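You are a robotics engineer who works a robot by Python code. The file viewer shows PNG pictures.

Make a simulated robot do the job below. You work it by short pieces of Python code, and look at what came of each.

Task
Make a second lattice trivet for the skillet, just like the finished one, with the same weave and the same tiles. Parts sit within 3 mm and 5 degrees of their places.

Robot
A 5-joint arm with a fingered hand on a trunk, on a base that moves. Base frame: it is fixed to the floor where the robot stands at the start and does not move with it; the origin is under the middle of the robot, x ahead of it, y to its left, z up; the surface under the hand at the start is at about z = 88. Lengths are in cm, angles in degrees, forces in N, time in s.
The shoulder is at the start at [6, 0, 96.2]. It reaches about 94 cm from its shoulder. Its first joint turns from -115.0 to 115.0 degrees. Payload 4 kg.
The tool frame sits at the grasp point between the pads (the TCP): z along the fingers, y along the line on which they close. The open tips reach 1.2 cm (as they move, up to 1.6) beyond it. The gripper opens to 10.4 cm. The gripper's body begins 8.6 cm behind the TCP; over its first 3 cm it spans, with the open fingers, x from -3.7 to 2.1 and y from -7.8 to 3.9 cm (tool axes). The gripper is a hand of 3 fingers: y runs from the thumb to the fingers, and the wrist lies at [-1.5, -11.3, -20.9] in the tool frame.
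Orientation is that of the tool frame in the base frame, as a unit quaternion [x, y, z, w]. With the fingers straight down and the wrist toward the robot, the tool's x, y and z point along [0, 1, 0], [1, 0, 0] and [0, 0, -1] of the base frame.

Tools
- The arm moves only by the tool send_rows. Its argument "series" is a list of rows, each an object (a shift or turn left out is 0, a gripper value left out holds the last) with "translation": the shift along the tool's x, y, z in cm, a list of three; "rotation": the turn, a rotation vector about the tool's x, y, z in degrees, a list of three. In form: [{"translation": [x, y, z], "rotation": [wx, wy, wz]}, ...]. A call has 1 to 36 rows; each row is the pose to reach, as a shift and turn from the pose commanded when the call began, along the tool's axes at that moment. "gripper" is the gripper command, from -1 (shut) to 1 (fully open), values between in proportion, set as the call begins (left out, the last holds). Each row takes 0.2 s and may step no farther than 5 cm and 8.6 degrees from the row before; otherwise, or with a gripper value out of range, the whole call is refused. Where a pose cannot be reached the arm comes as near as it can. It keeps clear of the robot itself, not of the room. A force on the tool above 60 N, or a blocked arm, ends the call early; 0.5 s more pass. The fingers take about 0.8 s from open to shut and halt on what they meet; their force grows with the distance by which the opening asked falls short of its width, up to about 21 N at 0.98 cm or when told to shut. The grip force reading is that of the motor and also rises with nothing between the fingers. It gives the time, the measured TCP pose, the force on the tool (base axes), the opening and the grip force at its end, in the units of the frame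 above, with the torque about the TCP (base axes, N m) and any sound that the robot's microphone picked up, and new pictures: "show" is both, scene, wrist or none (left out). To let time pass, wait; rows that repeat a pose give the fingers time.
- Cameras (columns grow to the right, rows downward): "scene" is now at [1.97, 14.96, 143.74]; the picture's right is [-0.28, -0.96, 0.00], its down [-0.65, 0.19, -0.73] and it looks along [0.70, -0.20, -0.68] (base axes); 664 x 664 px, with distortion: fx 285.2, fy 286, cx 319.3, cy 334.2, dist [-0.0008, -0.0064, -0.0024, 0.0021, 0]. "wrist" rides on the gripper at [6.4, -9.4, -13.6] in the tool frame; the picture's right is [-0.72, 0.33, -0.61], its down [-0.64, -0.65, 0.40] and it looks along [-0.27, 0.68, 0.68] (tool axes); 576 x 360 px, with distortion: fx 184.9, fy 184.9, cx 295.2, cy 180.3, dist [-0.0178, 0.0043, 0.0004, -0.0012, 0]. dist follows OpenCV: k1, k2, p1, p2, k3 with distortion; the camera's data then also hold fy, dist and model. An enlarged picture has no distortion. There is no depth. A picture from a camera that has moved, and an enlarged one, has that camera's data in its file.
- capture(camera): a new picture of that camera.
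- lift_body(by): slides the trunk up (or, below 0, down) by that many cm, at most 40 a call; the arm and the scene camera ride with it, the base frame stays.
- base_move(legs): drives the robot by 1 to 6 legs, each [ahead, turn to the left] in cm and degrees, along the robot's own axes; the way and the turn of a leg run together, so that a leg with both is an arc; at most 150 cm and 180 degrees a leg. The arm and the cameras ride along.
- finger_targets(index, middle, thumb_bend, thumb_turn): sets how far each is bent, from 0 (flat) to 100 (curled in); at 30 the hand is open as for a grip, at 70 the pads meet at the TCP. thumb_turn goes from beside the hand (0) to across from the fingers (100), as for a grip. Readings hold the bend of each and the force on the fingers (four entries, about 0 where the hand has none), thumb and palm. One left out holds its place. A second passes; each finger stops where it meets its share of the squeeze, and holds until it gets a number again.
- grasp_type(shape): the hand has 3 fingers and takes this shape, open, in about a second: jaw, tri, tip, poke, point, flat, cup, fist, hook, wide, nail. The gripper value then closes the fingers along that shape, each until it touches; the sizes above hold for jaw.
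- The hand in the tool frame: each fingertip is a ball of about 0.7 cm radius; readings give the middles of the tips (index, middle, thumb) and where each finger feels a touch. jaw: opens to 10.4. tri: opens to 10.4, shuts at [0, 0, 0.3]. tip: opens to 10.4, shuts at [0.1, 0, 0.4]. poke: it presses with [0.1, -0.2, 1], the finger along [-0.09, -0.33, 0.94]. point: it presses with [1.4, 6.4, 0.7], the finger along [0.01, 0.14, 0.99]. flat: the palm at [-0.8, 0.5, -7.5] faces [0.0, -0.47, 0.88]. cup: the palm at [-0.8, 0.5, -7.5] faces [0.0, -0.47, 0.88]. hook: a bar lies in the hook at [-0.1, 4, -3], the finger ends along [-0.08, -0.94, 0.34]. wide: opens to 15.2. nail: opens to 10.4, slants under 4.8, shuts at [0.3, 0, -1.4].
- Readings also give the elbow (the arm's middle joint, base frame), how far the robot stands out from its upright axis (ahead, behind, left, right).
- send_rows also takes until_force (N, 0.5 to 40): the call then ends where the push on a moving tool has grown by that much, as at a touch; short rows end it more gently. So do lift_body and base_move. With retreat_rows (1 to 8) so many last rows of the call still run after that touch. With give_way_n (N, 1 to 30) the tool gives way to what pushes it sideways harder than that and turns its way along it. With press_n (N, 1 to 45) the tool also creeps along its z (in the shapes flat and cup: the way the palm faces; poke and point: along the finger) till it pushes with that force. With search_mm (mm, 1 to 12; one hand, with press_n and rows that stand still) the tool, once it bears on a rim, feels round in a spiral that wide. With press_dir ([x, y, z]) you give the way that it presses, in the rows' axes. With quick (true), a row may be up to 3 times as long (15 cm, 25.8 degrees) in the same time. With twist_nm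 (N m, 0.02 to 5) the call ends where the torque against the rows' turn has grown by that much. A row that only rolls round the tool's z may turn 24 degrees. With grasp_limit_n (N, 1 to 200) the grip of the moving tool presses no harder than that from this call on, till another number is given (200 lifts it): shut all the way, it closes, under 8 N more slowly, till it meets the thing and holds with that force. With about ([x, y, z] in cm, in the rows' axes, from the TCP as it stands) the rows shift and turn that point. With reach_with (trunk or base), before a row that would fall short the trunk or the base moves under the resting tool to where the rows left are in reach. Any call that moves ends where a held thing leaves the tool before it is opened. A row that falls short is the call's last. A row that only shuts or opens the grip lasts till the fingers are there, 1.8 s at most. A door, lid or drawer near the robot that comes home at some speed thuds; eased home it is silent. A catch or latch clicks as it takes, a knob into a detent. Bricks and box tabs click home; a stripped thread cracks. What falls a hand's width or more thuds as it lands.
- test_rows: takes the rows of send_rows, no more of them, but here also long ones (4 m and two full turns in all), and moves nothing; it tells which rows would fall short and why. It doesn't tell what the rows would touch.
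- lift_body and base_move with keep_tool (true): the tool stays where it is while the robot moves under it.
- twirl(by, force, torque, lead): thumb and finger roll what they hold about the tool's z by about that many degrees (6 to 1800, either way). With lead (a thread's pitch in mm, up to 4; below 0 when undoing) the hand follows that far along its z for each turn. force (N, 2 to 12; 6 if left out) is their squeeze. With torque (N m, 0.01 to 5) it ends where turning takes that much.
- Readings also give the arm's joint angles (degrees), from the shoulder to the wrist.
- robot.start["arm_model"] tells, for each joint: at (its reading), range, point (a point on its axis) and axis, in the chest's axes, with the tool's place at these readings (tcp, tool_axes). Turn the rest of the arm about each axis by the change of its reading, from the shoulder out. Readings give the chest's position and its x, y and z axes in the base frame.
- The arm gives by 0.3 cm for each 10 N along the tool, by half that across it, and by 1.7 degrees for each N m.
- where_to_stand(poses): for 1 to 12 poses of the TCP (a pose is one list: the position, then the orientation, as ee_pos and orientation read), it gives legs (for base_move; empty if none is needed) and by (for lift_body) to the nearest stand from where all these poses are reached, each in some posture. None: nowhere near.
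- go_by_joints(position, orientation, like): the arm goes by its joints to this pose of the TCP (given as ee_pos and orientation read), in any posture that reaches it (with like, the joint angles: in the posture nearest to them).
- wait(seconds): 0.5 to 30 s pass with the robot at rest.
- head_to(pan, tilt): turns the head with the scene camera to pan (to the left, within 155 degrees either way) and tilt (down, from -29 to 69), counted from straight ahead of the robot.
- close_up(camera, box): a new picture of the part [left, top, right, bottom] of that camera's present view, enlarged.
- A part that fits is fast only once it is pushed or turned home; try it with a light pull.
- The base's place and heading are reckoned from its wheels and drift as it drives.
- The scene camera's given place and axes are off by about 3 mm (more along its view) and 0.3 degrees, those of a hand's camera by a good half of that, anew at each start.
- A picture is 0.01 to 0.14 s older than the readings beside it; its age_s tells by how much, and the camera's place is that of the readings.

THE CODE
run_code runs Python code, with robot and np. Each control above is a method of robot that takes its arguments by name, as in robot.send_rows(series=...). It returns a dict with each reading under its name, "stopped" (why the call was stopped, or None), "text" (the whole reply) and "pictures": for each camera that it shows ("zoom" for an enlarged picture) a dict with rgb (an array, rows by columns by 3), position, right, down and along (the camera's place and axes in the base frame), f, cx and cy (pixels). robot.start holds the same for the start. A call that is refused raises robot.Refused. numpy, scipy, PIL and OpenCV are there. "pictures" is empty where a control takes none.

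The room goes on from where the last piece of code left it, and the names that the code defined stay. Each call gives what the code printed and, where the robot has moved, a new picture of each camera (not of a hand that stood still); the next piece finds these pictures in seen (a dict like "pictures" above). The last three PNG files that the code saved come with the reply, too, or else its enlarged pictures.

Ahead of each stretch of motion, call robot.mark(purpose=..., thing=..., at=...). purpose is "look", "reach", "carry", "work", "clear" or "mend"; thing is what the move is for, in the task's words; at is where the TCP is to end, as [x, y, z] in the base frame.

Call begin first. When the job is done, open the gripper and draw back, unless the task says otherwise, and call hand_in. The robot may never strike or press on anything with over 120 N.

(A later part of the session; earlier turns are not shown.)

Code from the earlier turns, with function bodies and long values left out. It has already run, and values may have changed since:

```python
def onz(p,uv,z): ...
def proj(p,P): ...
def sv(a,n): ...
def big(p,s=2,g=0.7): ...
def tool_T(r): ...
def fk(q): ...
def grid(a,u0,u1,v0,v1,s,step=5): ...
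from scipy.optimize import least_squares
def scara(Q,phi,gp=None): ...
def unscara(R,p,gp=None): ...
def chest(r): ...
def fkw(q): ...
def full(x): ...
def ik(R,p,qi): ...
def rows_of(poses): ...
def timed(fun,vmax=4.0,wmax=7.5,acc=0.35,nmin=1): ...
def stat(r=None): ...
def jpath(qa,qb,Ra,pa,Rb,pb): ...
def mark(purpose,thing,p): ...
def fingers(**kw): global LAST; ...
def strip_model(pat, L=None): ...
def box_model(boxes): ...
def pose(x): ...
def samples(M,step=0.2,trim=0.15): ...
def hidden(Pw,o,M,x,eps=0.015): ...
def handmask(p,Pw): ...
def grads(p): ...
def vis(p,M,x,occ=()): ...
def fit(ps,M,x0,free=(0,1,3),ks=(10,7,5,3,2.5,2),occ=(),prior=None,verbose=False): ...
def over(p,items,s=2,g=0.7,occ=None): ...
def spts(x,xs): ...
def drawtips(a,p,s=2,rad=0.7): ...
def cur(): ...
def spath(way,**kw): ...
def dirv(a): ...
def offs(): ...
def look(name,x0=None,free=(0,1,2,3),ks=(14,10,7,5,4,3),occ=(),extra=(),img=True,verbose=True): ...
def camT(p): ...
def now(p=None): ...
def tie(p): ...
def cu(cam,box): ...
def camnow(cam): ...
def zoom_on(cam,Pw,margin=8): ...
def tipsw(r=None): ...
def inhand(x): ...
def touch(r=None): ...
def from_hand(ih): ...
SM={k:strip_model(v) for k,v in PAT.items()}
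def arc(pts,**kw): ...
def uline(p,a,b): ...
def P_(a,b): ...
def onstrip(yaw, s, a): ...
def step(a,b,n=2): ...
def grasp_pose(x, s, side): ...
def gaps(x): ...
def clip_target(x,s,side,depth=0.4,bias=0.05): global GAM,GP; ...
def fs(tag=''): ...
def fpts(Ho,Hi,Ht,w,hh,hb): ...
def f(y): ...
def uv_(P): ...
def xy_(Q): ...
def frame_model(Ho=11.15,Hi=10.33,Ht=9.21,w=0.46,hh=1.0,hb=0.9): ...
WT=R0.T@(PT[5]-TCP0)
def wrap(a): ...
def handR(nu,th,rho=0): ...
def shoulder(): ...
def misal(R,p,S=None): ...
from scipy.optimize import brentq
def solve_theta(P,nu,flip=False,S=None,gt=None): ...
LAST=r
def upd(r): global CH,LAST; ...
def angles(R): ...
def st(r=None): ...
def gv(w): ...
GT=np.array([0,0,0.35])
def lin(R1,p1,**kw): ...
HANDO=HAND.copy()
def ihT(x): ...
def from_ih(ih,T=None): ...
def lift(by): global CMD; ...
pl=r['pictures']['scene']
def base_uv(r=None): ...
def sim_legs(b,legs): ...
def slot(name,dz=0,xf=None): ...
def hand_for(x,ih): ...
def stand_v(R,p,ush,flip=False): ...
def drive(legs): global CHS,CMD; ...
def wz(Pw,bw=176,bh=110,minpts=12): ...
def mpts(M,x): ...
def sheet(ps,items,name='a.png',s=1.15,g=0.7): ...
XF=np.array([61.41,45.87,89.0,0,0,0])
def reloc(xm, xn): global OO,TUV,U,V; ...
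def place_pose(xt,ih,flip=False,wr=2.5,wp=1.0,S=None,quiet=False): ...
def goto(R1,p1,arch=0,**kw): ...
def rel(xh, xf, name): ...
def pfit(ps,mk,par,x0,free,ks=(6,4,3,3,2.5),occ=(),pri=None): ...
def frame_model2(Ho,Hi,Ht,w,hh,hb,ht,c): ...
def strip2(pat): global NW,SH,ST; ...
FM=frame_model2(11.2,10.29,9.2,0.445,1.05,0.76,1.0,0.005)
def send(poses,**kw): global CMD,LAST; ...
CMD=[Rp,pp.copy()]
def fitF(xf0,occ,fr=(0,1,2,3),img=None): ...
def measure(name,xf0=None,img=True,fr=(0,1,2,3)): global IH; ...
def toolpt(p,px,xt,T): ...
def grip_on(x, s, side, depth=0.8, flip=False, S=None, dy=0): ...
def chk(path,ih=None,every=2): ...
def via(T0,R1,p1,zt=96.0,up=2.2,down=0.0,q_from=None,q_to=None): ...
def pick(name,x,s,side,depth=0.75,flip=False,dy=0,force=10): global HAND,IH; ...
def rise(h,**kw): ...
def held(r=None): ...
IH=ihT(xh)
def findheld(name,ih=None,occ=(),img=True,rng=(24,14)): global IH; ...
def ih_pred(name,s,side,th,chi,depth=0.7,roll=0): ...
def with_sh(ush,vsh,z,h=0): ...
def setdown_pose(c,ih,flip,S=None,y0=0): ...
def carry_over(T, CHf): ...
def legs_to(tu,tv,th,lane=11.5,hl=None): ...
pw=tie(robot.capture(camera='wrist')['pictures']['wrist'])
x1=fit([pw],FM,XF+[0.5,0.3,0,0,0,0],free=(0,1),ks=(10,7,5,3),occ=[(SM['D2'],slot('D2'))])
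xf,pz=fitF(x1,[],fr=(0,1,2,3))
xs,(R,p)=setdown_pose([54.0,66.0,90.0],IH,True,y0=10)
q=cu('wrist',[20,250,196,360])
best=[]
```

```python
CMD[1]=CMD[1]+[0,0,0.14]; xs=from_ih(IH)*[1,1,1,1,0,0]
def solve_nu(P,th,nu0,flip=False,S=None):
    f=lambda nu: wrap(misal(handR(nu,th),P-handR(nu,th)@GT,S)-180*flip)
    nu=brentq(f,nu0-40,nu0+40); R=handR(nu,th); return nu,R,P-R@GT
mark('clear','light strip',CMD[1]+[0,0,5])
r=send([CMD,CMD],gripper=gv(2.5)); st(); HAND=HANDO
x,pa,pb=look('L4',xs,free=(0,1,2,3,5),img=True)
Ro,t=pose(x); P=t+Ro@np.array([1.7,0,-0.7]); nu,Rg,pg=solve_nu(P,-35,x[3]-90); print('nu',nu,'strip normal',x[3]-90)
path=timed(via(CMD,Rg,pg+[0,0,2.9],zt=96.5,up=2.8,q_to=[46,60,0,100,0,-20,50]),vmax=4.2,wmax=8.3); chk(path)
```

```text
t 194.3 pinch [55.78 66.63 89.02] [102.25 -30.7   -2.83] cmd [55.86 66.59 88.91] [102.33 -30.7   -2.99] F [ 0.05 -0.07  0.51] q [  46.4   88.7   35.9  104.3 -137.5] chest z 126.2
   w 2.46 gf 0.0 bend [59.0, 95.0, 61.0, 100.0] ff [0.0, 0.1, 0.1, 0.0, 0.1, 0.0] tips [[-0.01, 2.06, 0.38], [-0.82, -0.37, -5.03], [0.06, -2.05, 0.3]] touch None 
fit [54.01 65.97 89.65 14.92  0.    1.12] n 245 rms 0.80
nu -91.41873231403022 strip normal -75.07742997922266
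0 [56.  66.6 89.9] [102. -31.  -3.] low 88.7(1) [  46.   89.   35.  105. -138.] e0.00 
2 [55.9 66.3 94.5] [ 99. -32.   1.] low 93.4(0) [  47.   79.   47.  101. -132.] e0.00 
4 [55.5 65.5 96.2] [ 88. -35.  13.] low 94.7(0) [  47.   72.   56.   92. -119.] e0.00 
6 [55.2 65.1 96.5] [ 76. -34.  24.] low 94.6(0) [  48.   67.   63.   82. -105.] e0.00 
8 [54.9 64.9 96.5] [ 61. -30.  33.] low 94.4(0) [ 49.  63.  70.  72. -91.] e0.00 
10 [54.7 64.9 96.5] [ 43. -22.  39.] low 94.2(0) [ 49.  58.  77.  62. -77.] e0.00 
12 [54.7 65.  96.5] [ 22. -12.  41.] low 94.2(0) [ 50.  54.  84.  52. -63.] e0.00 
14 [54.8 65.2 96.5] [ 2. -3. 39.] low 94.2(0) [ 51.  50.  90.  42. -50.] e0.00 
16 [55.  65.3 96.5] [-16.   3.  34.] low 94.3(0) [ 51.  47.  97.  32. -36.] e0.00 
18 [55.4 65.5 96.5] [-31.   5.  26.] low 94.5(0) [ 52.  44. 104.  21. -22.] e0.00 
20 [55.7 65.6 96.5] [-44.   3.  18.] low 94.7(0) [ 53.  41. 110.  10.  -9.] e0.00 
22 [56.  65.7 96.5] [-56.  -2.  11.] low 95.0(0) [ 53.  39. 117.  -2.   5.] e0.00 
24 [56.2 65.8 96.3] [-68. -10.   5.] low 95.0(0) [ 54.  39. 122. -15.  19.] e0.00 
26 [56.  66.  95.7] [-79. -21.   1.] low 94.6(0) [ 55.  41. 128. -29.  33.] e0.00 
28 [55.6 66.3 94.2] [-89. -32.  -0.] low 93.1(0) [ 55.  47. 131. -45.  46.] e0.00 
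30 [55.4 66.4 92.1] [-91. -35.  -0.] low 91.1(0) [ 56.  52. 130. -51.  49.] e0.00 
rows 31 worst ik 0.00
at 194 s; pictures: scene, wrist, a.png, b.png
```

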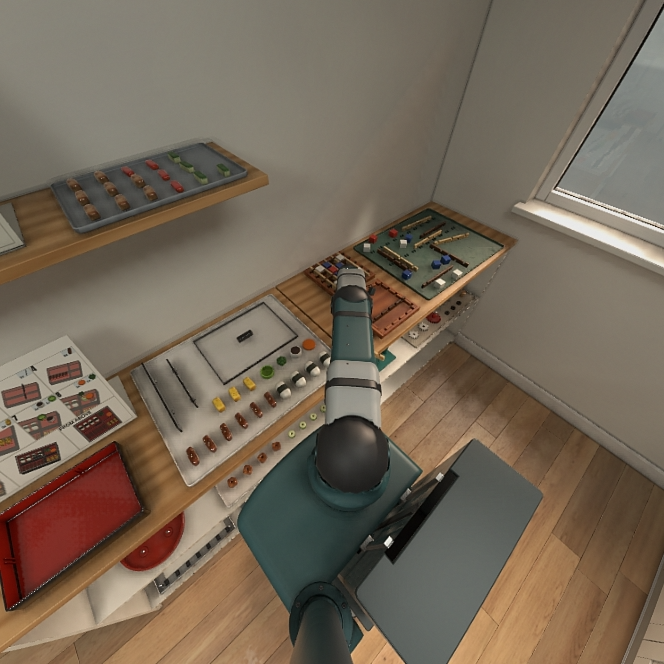

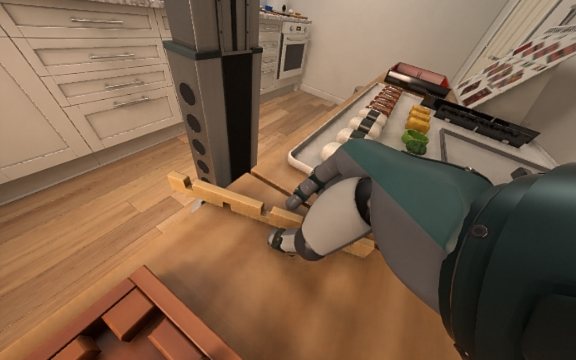

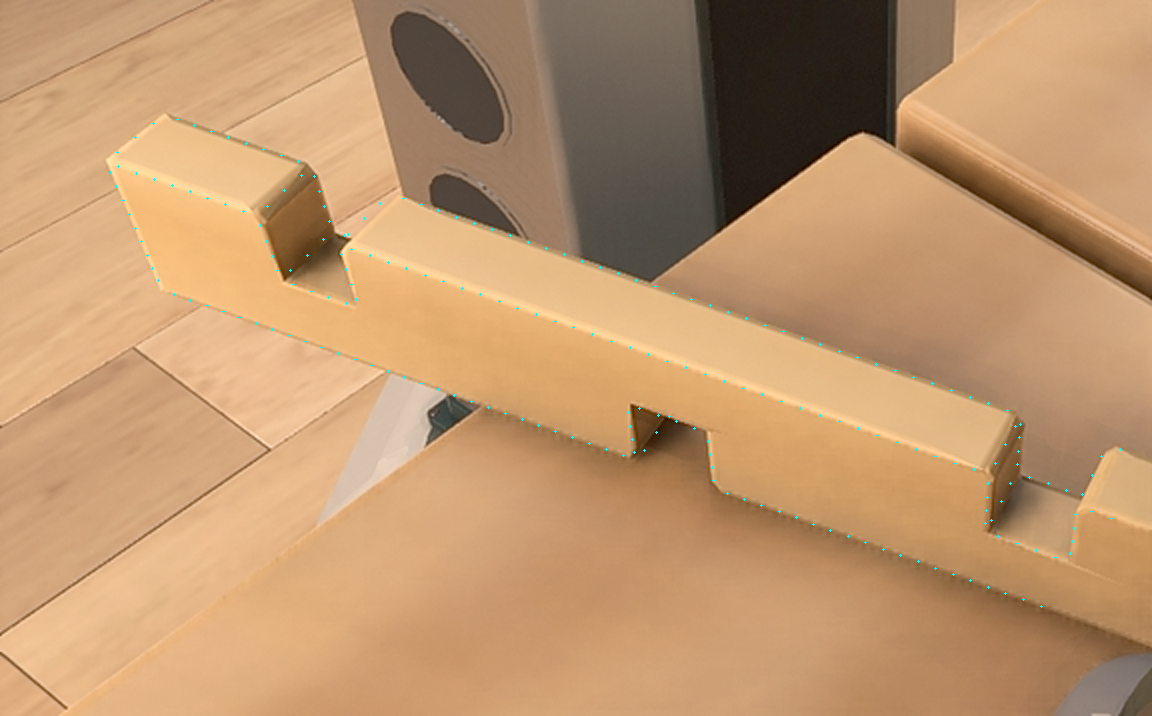

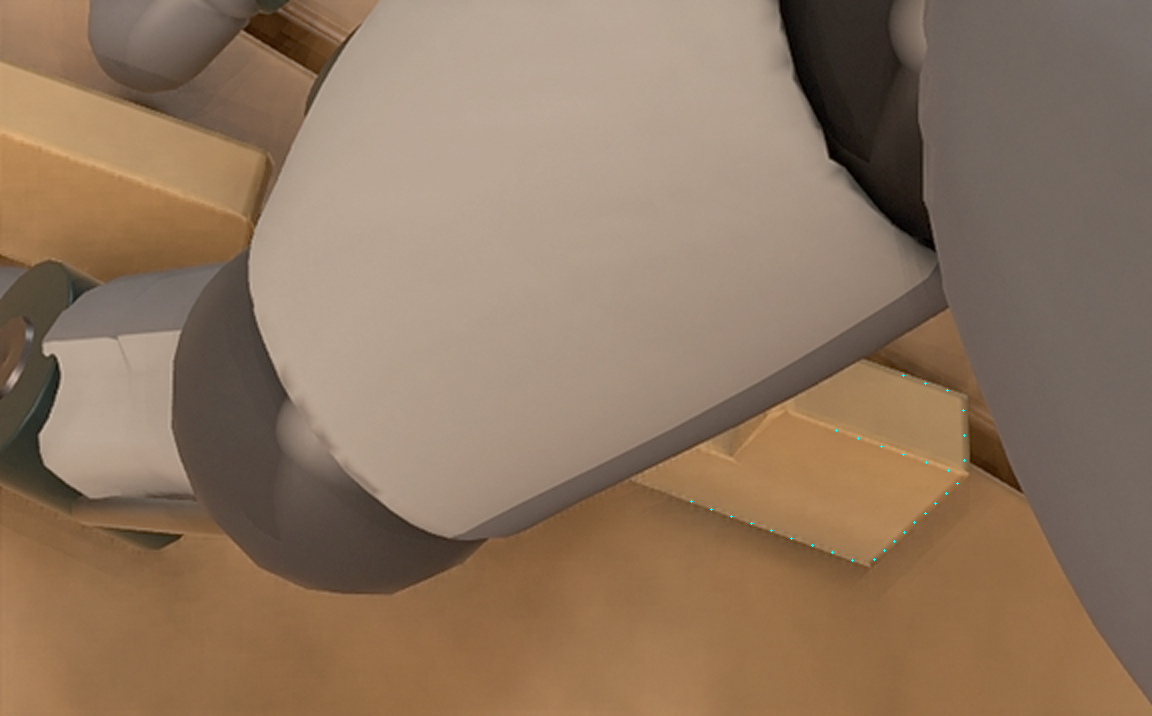

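```python
XL=x*[1,1,1,1,0,0]
def theta_for(name,s,side,chi=0,flip=False,S=None,xt=None):
    xt=slot(name) if xt is None else xt
    return brentq(lambda th: wrap(misal(*hand_for(xt,ih_pred(name,s,side,th,chi)),S)-180*flip),-60,60)
for chi in(-2,0,2): print(chi,theta_for('L4',2,-1,chi))
th=theta_for('L4',2,-1,1.0)
Ro,t=pose(XL); P=t+Ro@np.array([2,0,-0.55]); nu,Rg,pg=solve_nu(P,th,XL[3]-90); print('nu',nu,'strip normal',XL[3]-90)
path=timed(via(CMD,Rg,pg+[0,0,5],zt=96.0,up=2.8,q_to=[46,60,0,100,0,-20,50]),vmax=4.2,wmax=8.3); chk(path,every=4)
```

```text
-2 -23.456770162449523
0 -25.532886939290503
2 -27.734532465034313
nu -84.23590869434663 strip normal -75.07742997922266
0 [56.  66.6 89.9] [102. -31.  -3.] low 88.8(1) [  46.   89.   35.  105. -138.] e0.00 
4 [55.7 65.4 95.8] [ 87. -35.  14.] low 94.3(0) [  47.   72.   55.   91. -118.] e0.00 
8 [55.2 64.6 96. ] [ 59. -29.  33.] low 93.9(0) [ 49.  63.  69.  71. -90.] e0.00 
12 [55.1 64.7 96. ] [ 20. -11.  41.] low 93.7(0) [ 50.  55.  83.  51. -62.] e0.00 
16 [55.5 65.1 96. ] [-18.   4.  32.] low 93.9(0) [ 51.  47.  97.  30. -34.] e0.00 
20 [56.1 65.4 96. ] [-46.   2.  17.] low 94.3(0) [ 53.  42. 111.   7.  -6.] e0.00 
24 [56.2 65.9 95.8] [-70. -12.   4.] low 94.5(0) [ 54.  40. 124. -19.  22.] e0.00 
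28 [55.8 66.5 94.4] [-84. -27.  -0.] low 93.3(0) [ 55.  45. 130. -40.  40.] e0.00 
rows 29 worst ik 0.00
at 194 s; pictures: none, as the robot has not moved
```

```python
mark('reach','light strip',pg)
r=send(path); st()
r=robot.grasp_type(shape='jaw'); upd(r)
r=send(lin(Rg,pg+[0,0,2.6],vmax=0.8,acc=0.5,nmin=4),gripper=gv(2.6)); st()
x,pa,pb=look('L4',XL,free=(0,1,2,3),ks=(30,20,12,7,4,3))
pw=tie(robot.capture(camera='wrist')['pictures']['wrist']); sv(drawtips(over(pw,[(SM['L4'],x)]),pw),'c.png')
```

```text
t 200.6 pinch [55.74 66.54 94.34] [-84.25 -26.56   0.05] cmd [55.94 66.48 94.1 ] [-84.24 -26.61  -0.  ] F [0.38 0.52 0.9 ] q [ 55.   44.5 130.4 -39.4  39.8] chest z 126.2
   w 2.46 gf 0.0 bend [59.0, 93.0, 61.0, 100.0] ff [0.0, 0.0, 0.0, 0.0, 0.0, 0.1] tips [[-0.01, 2.06, 0.38], [-0.77, -0.38, -4.8], [0.06, -2.05, 0.3]] touch None 
t 203.3 pinch [55.83 66.55 91.92] [-84.03 -26.57  -0.01] cmd [55.94 66.48 91.7 ] [-84.24 -26.62  -0.  ] F [-0.09 -0.44 -0.5 ] q [ 54.9  49.1 128.4 -41.9  39.7] chest z 126.2
   w 2.53 gf 0.0 bend [61.0, 60.0, 60.0, 100.0] ff [0.0, 0.0, 0.0, 0.0, 0.0, 0.0] tips [[0.61, 1.94, 0.3], [-1.07, 1.96, 0.38], [0.04, -2.01, 0.37]] touch None 
fit [54.02 66.05 89.65 15.    0.    0.  ] n 230 rms 1.05
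at 203 s; pictures: scene, wrist, a.png, b.png, c.png
```

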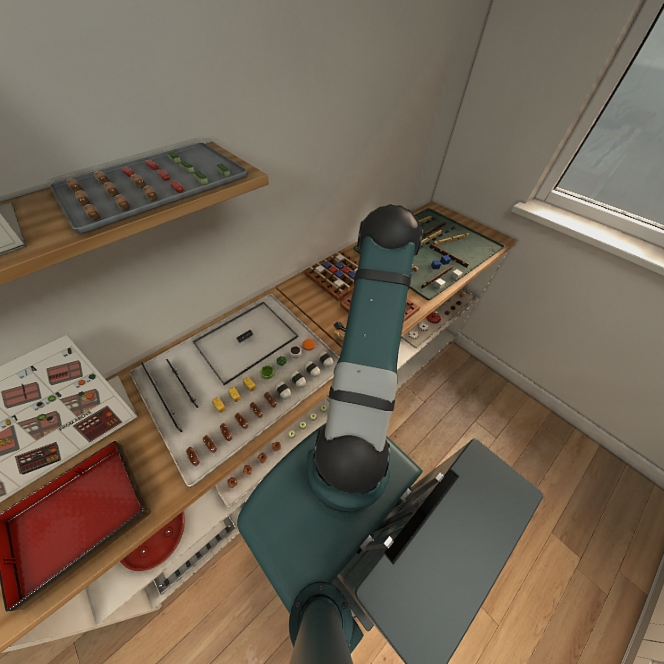

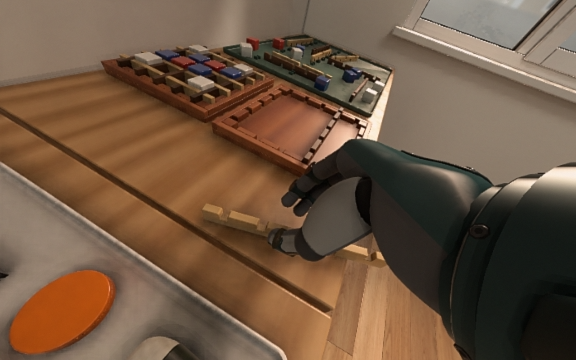

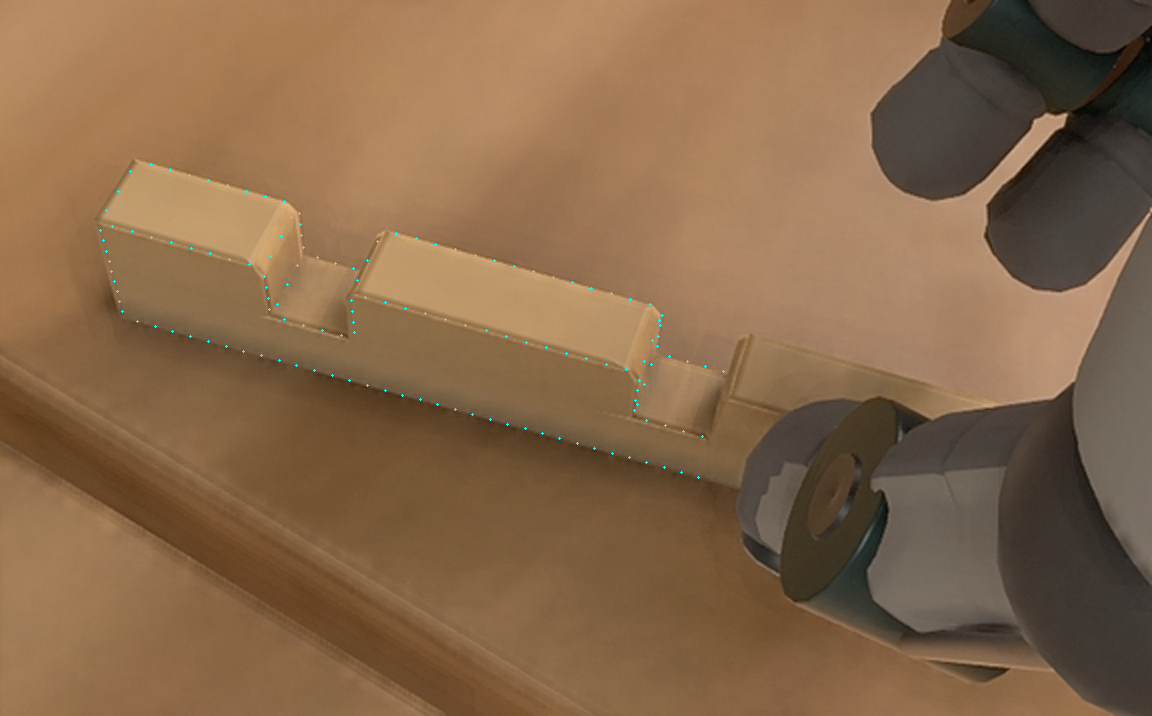

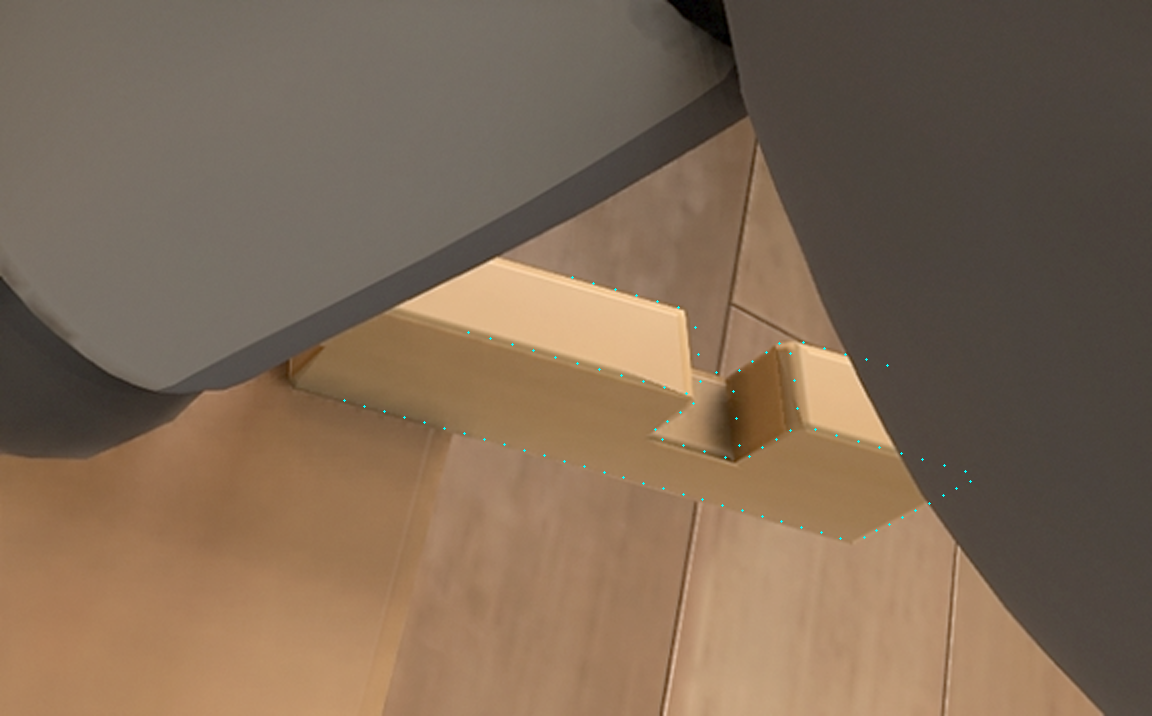

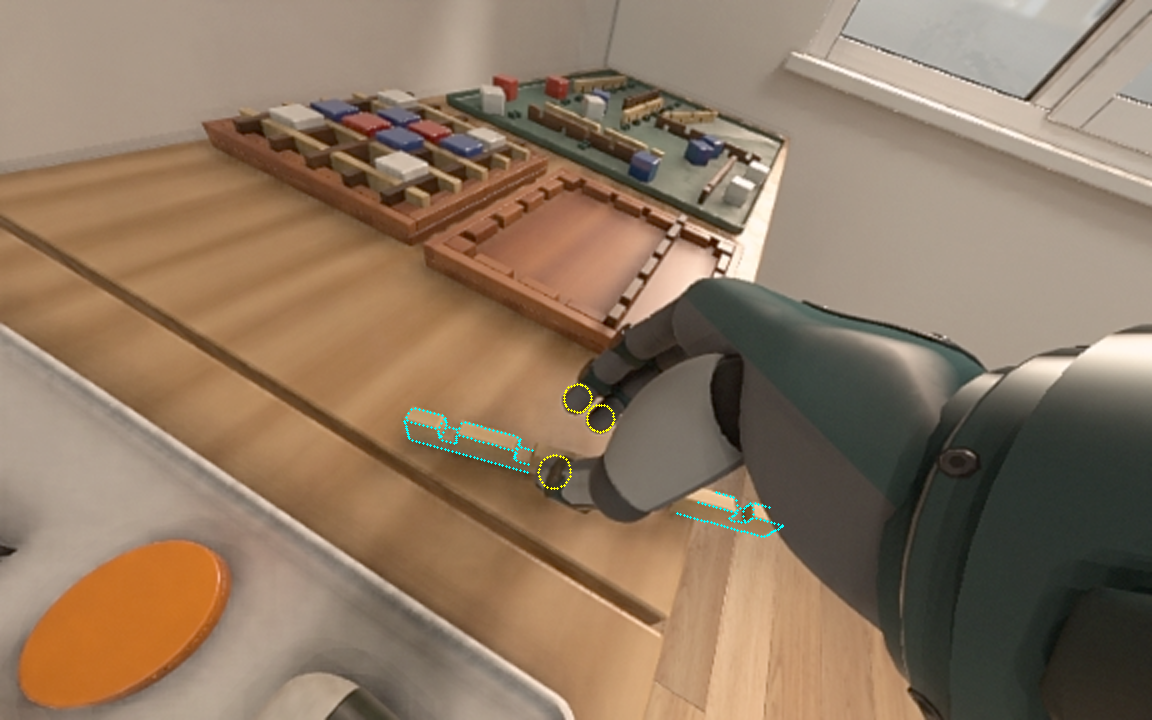

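```python
HANDO=np.array([(576,158),(490,178),(405,147),(355,134),(338,144),(312,162),(288,182),(276,196),(274,215),(267,222),(264,236),(269,253),(300,265),(318,267),(368,238),(375,254),(390,276),(415,297),(434,312),(443,360),(576,360)],float)
HANDC=np.array([(576,158),(490,178),(405,147),(355,134),(338,144),(312,162),(292,184),(284,198),(286,215),(277,218),(272,228),(275,238),(288,244),(300,251),(312,255),(325,251),(367,230),(375,254),(390,276),(415,297),(434,312),(443,360),(576,360)],float)
XL=x.copy(); Ro,t=pose(XL); P=t+Ro@np.array([2,0,-0.55]); nu,Rg,pg=solve_nu(P,th,XL[3]-90)
r=send(lin(Rg,pg,vmax=1.2,acc=0.7),until_force=4); st()
if not r['stopped']:
    IH=ihT(XL); r=send([CMD],gripper=-1,grasp_limit_n=12); st(); HAND=HANDC
    xh=findheld('L4')
```

```text
t 204.8 pinch [55.88 66.55 89.46] [-84.03 -26.57  -0.01] cmd [55.96 66.57 89.1 ] [-84.16 -26.62  -0.  ] F [ 0.37 -0.62  4.2 ] q [ 54.9  53.8 126.1 -44.4  39.8] chest z 126.21
   w 2.73 gf 0.0 bend [60.0, 61.0, 60.0, 100.0] ff [0.1, 3.4, 0.0, 0.0, 0.0, 0.0] tips [[0.67, 2.04, 0.42], [-1.05, 1.99, 0.25], [-0.02, -2.06, 0.33]] touch [None, [-1.53, 1.83, 1.09], None] 
t 206.3 pinch [55.86 66.53 89.43] [-84.03 -26.57  -0.01] cmd [55.96 66.57 89.1 ] [-84.16 -26.62  -0.  ] F [-0.09 -1.29  3.72] q [ 54.9  53.8 126.  -44.4  39.7] chest z 126.2
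   w 0.68 gf 12.0 bend [70.0, 69.0, 67.0, 100.0] ff [5.4, 5.5, 0.1, 0.0, 8.6, 0.0] tips [[0.56, 0.74, 0.43], [-1.13, 0.96, 0.33], [0.03, -1.0, 0.23]] touch [[0.5, 0.36, 0.34], [-1.28, 0.56, 0.56], [0.07, -0.42, 0.29]] 
search 0.0322 -3.0 -2.0 0
fit [54.08 65.98 89.33 12.15 -2.06  3.8 ] n 214 rms 0.75
at 206 s; pictures: scene, wrist, a.png, b.png
```

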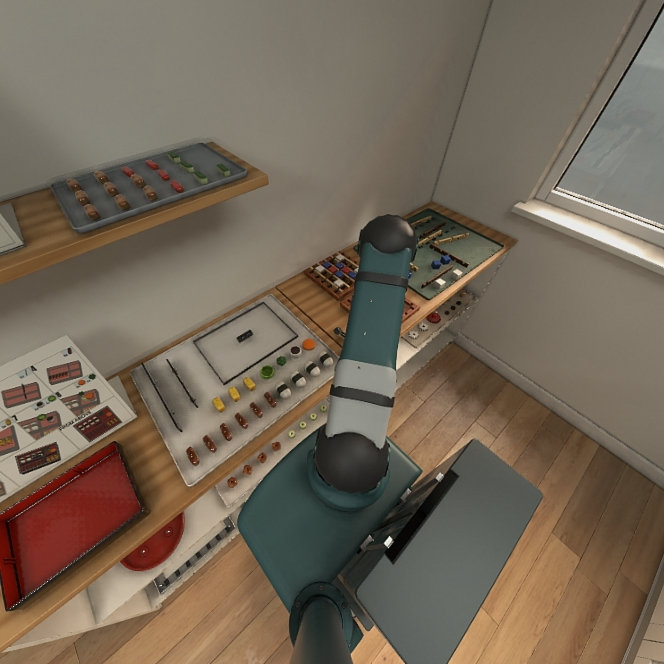

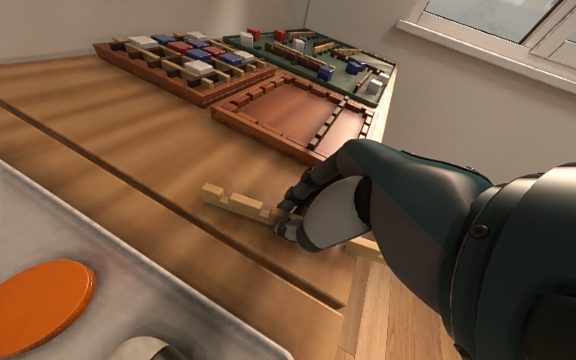

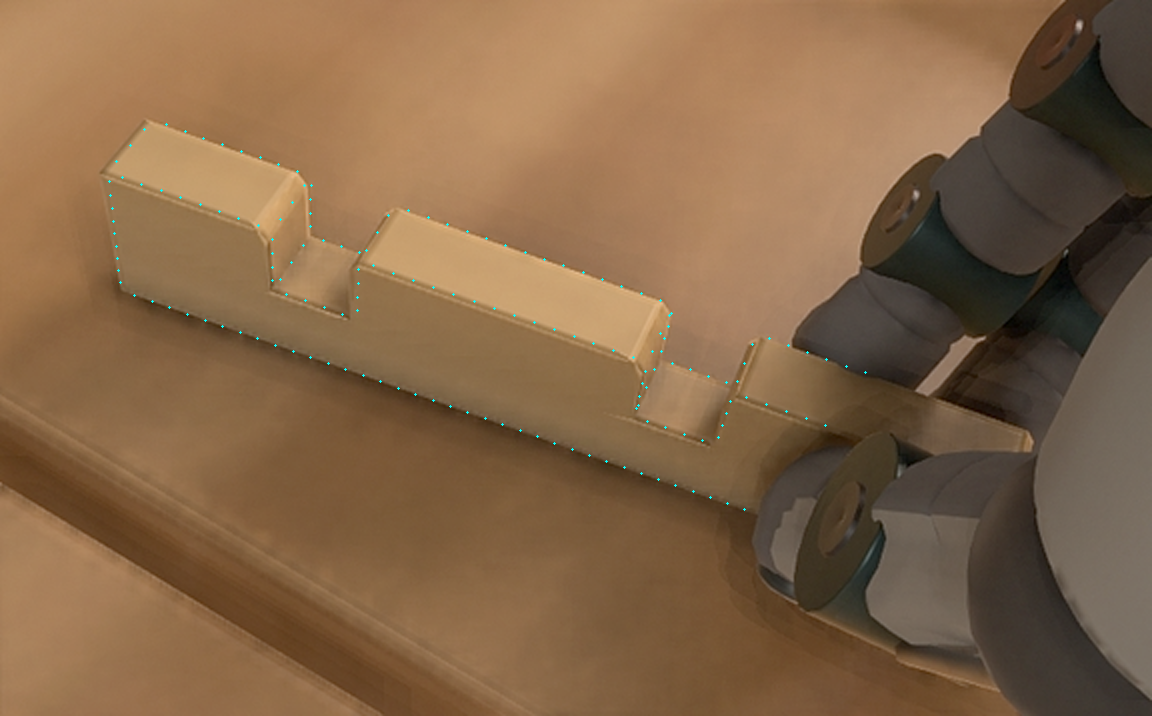

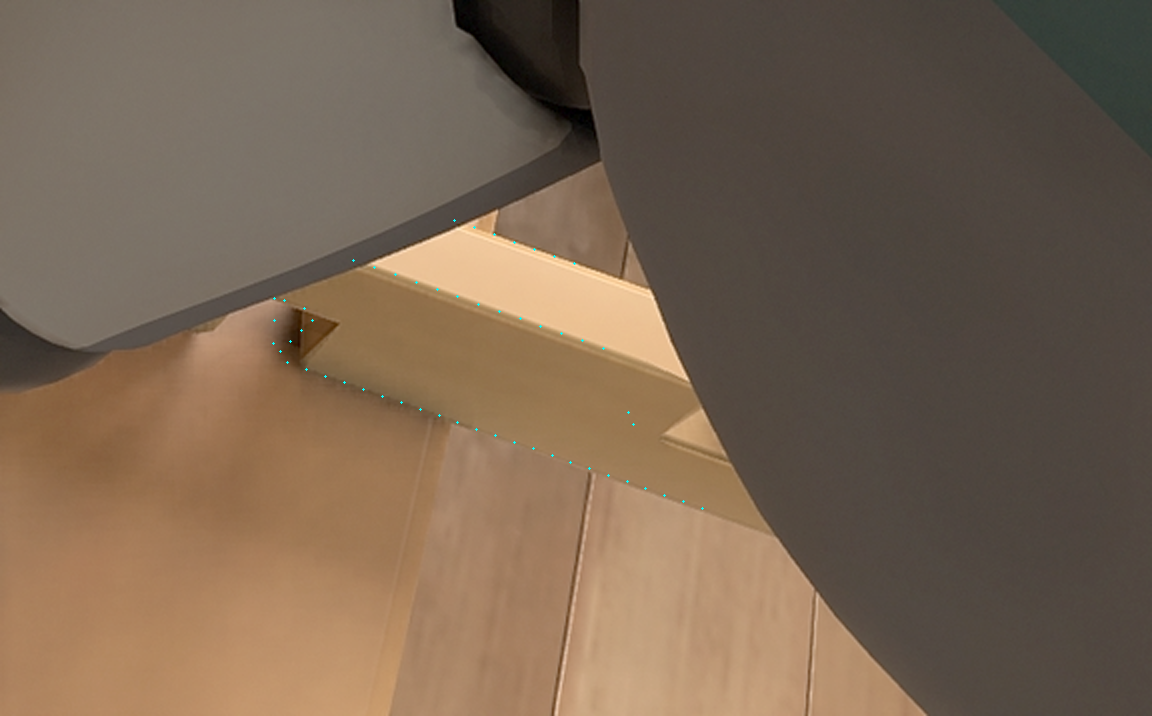

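```python
xh,pa,pb=look('L4',XL+[0,0,-0.1,-3,0,0],free=(0,1,2,3,5),ks=(20,14,10,6,4,3),img=False); IH=ihT(xh)
mark('carry','light strip',xy_([63.4,41.9,90.5]))
r=rise(6); st()
xh,pa,pb=look('L4',from_ih(IH),free=(0,1,2,3,4,5),ks=(20,14,10,6,4,3))
```

```text
fit [54.05 66.17 89.63 10.95  0.    3.31] n 210 rms 0.85
t 207.8 pinch [55.63 66.6  95.23] [-84.28 -26.57  -0.07] cmd [55.96 66.57 95.1 ] [-84.16 -26.62  -0.  ] F [ 0.17 -0.26  0.1 ] q [ 55.   42.7 131.2 -38.3  39.7] chest z 126.2
   w 0.48 gf 8.5 bend [69.0, 68.0, 68.0, 100.0] ff [5.0, 2.5, 0.1, 0.0, 7.4, 0.0] tips [[0.56, 0.74, 0.43], [-1.11, 0.88, 0.42], [-0.04, -1.03, 0.29]] touch [[0.56, 0.29, 0.36], [-1.13, 0.39, 0.27], [0.08, -0.43, 0.22]] 
fit [54.02 66.25 95.59  9.2  -1.39  4.8 ] n 230 rms 0.76
at 208 s; pictures: scene, wrist, a.png, b.png
```

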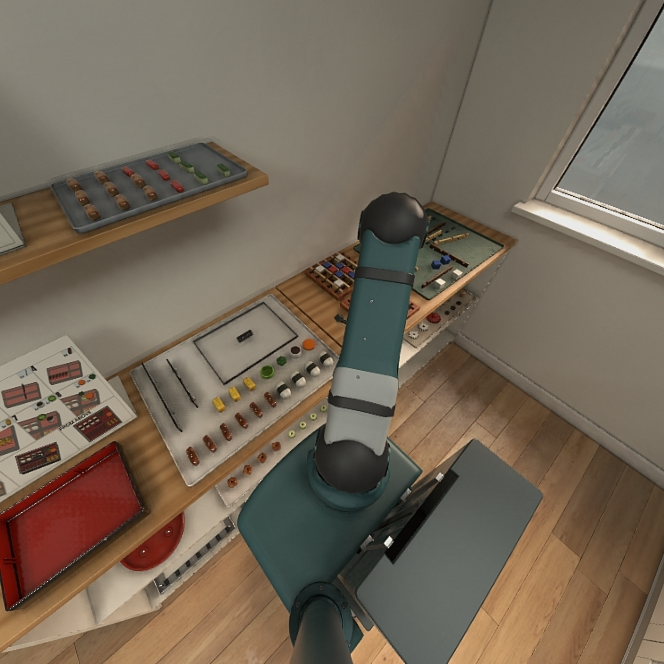

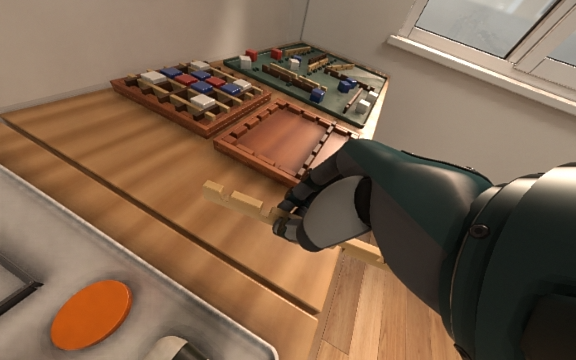

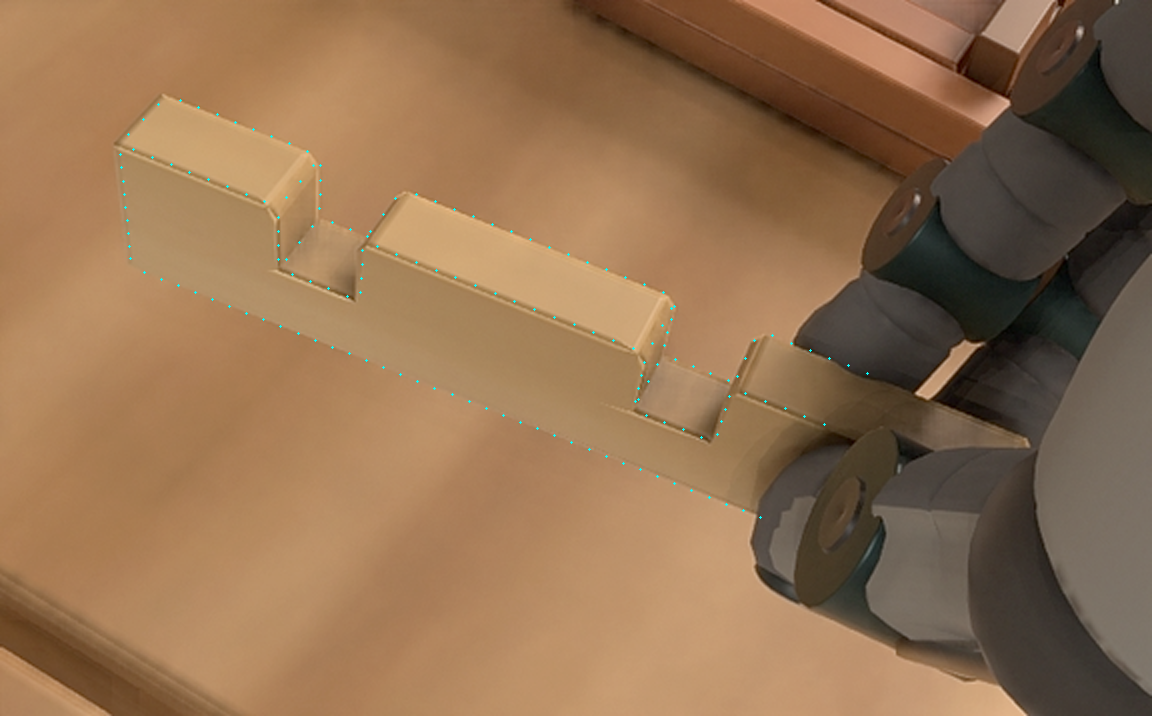

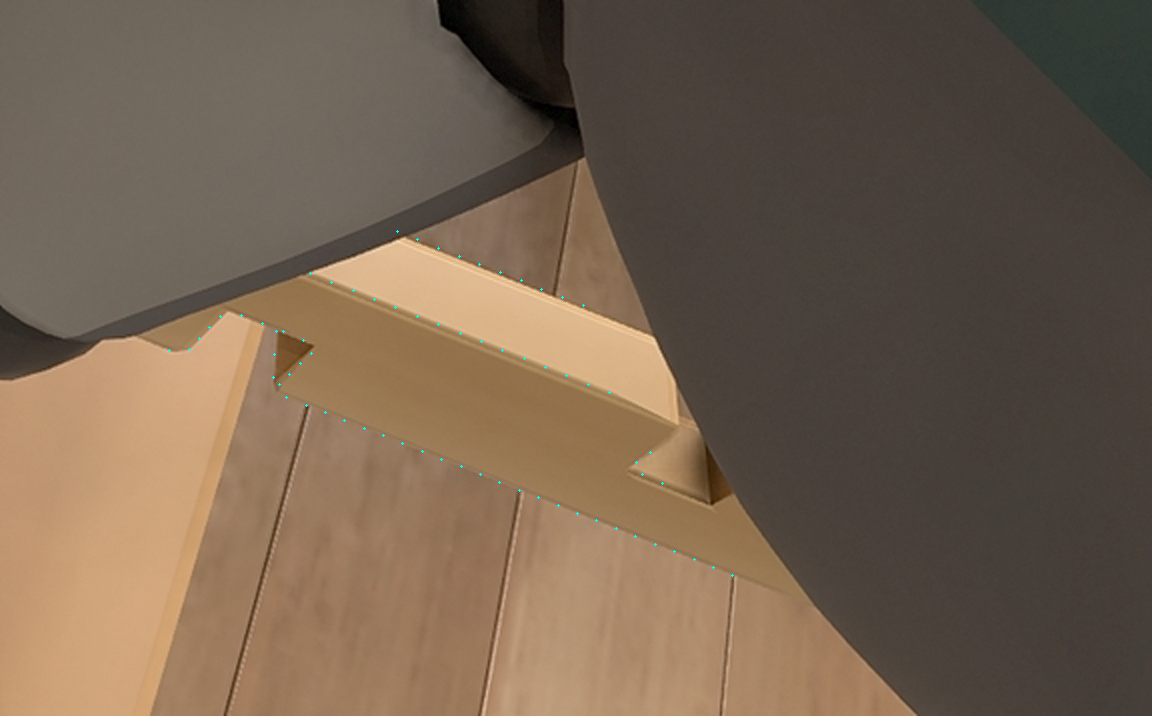

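```python
IH=ihT(xh)
xf,pz=fitF(XF+[0.3,0,-0.3,0,0,0],[(SM['L4'],xh)]); sheet(pz,[(FM,xf),(SM['D2'],slot('D2',0,xf))])
reloc(xf,XF); XF[2]=xf[2]; print(uv_(shoulder()))
Rp,pp=place_pose(slot('L4',2.6),IH); print(angles(Rp),ik(Rp,pp,LAST['joint angles']))
```

```text
fit [62.13 46.08 88.86 -0.03  0.    0.  ] n 1170 rms 0.81
[ 23.31 103.35 126.21]
misfit -8.11 -> pitch, roll [-2.19  8.44]
[-93.22 -27.21   3.68] (array([61.31, 66.85,  0.  , 71.94,  0.  , -0.42, 43.38]), np.float64(1.2920996442695757e-05))
at 208 s; pictures: a.png
```

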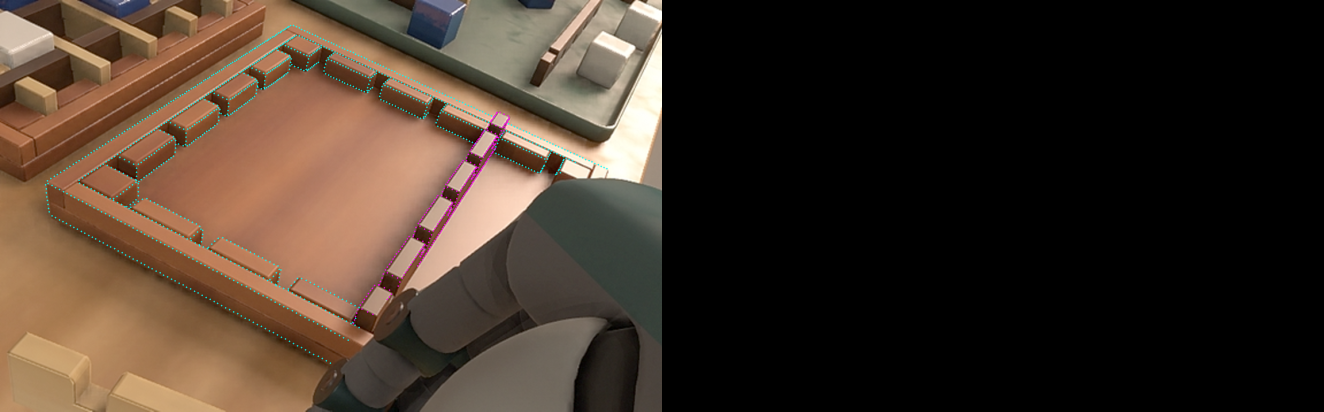

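```python
c0=np.array([18.26,2.85])
px=np.array([(635,1054),(700,1062),(760,1105),(783,1148),(570,1093),(530,1160),(517,1245)])/2
for z in(0,10,20,30):
    P=onz(pl,px,z)[:,:2]-c0; print(z,np.linalg.norm(P,axis=1).round(1),np.degrees(np.arctan2(P[:,1],P[:,0])).round(0)+15.6)
for ush,vsh in[(24.5,110),(26,108),(26,110),(26,112),(25,113)]:
    S=xy_([ush,vsh,120]); R,p=place_pose(slot('L4',0),IH,S=S); print(ush,vsh,np.linalg.norm(p+R@WT-S))
```

```text
0 [28.2 28.1 30.1 30.4 29.  30.6 32.1] [ 106.6   72.6   40.6   22.6  142.6  171.6 -161.4]
10 [28.1 27.7 29.  28.8 28.5 29.5 30.2] [106.6  74.6  42.6  25.6 140.6 168.6 195.6]
20 [27.9 27.4 28.  27.4 28.1 28.4 28.4] [106.6  75.6  45.6  28.6 138.6 166.6 192.6]
30 [27.7 27.1 27.  26.  27.6 27.4 26.6] [105.6  77.6  48.6  32.6 136.6 162.6 188.6]
misfit -3.89 -> pitch, roll [-1.29  4.32]
24.5 110 64.04110767534141
misfit -3.52 -> pitch, roll [-1.18  3.88]
26 108 61.52167145014585
misfit -2.65 -> pitch, roll [-0.94  2.97]
26 110 63.07859437583315
misfit -1.83 -> pitch, roll [-0.68  2.08]
26 112 64.65351371321094
misfit -2.24 -> pitch, roll [-0.82  2.55]
25 113 66.06959812400885
at 208 s; pictures: none, as the robot has not moved
```

```python
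def legs_line(tu,tv,th,rev=None):
    b=base_uv(); d=np.array([tu,tv])-b[:2]; a=np.degrees(np.arctan2(d[1],d[0])); L=np.linalg.norm(d)
    if rev is None: rev=abs(wrap(a-b[2]))+abs(wrap(th-a))>abs(wrap(a+180-b[2]))+abs(wrap(th-a-180))
    if rev: a=wrap(a+180); L=-L
    return np.round([[0,wrap(a-b[2])],[L,0],[0,wrap(th-a)]],2).tolist()
legs=legs_line(18.7,113,0,rev=True); print(legs)
r=drive(legs); st()
xh=findheld('L4',img=False)
pw=tie(robot.capture(camera='wrist')['pictures']['wrist']); sv(over(pw,[(FM,XF),(SM['L4'],xh)]),'a.png')
```

```text
[[0.0, -99.5], [-9.9, 0.0], [0.0, 98.06]]
drive stopped in leg 1: the robot was blocked (the scanner: something stands in the base's way); the commanded pose is now the measured one 215.4 [45.14, 94.54, -83.2] [ 17.3  103.2  -68.13] 
t 215.4 pinch [-4.1  54.92 95.3 ] [-153.7   -26.61   -0.01] cmd [-4.   54.82 95.1 ] [-153.7   -26.62   -0.  ] F [ 0.49 -0.28 -0.1 ] q [ 54.9  42.8 131.  -38.2  39.7] chest z 126.2
   w 0.49 gf 7.9 bend [70.0, 69.0, 68.0, 100.0] ff [5.0, 2.2, 0.1, 0.0, 7.3, 0.1] tips [[0.51, 0.8, 0.42], [-1.11, 0.88, 0.42], [-0.04, -1.03, 0.29]] touch [[0.58, 0.31, 0.43], [-1.12, 0.34, 0.26], [0.04, -0.45, 0.28]] 
search 0.0334 0.0 1.0 0
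fit [ -4.96  56.56  95.57 -59.59  -1.84   1.95] n 229 rms 0.74
at 215 s; pictures: scene, wrist, a.png
```

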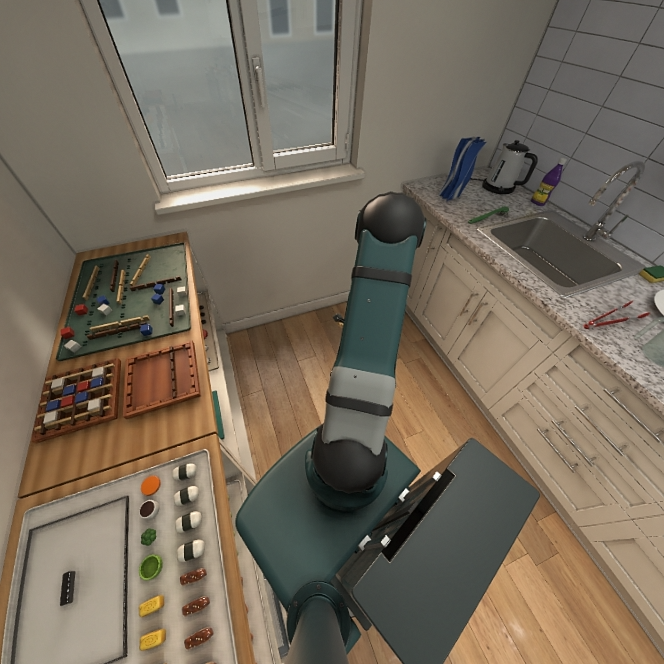

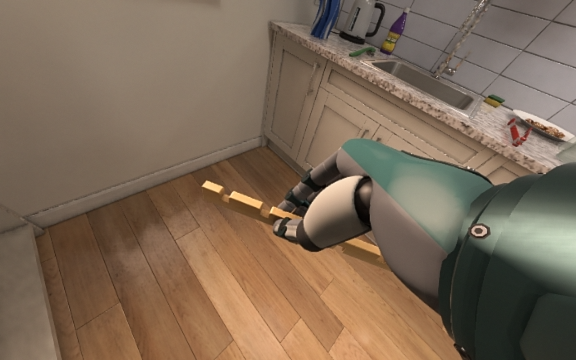

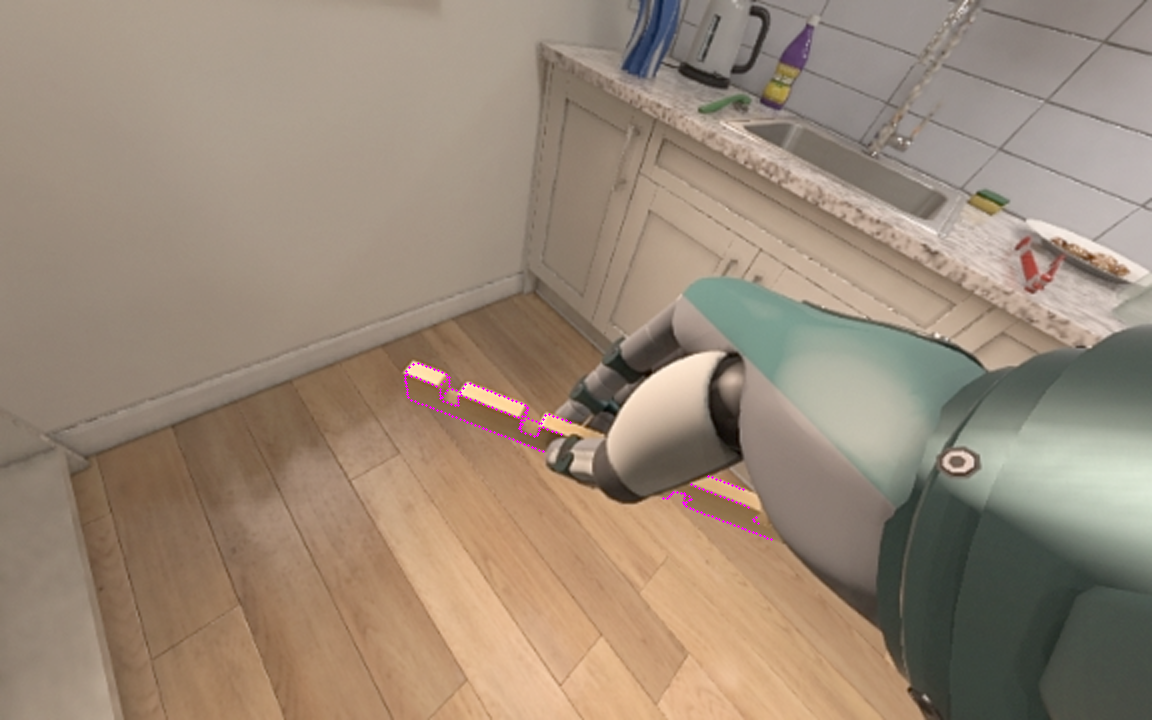

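```python
CMD=list(tool_T(LAST))
b=base_uv()
s=least_squares(lambda y: sim_legs(b,[[y[0],0],[y[1],-b[2]]])[-1,:2]-[18.2,113],[-14,8]); legs=np.round([[s.x[0],0],[s.x[1],-b[2]]],2).tolist(); print(legs, sim_legs(b,legs)[::15].round(1).tolist())
r=drive(legs); st()
xh=findheld('L4',img=False)
pw=tie(robot.capture(camera='wrist')['pictures']['wrist']); sv(over(pw,[(FM,XF),(SM['L4'],xh)]),'a.png')
```

```text
[[-15.39, 0.0], [8.51, 68.13]] [[17.3, 103.2, -68.1], [15.9, 106.8, -68.1], [14.4, 110.3, -68.1], [13.0, 113.9, -68.1], [11.6, 117.5, -68.1], [12.6, 115.7, -51.1], [14.2, 114.2, -34.1], [16.1, 113.3, -17.0], [18.2, 113.0, -0.0]]
drive None 219.7 [48.1, 103.72, -14.6] [ 18.15 112.97   0.37] 
t 219.7 pinch [55.21 75.36 95.2 ] [-85.31 -26.6   -0.05] cmd [55.24 75.37 95.12] [-85.19 -26.61  -0.01] F [0.26 0.17 0.3 ] q [ 55.   42.8 131.  -38.2  39.7] chest z 126.02
   w 0.48 gf 8.5 bend [70.0, 69.0, 68.0, 100.0] ff [4.9, 2.0, 0.0, 0.0, 6.8, 0.0] tips [[0.51, 0.8, 0.42], [-1.11, 0.88, 0.42], [-0.04, -1.03, 0.29]] touch [[0.42, 0.24, 0.17], [-1.05, 0.39, 0.35], [0.04, -0.34, 0.38]] 
search 0.0291 1.0 -0.5 0
fit [53.29 75.06 95.56  9.26 -1.78  3.63] n 225 rms 0.83
at 220 s; pictures: scene, wrist, a.png
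```

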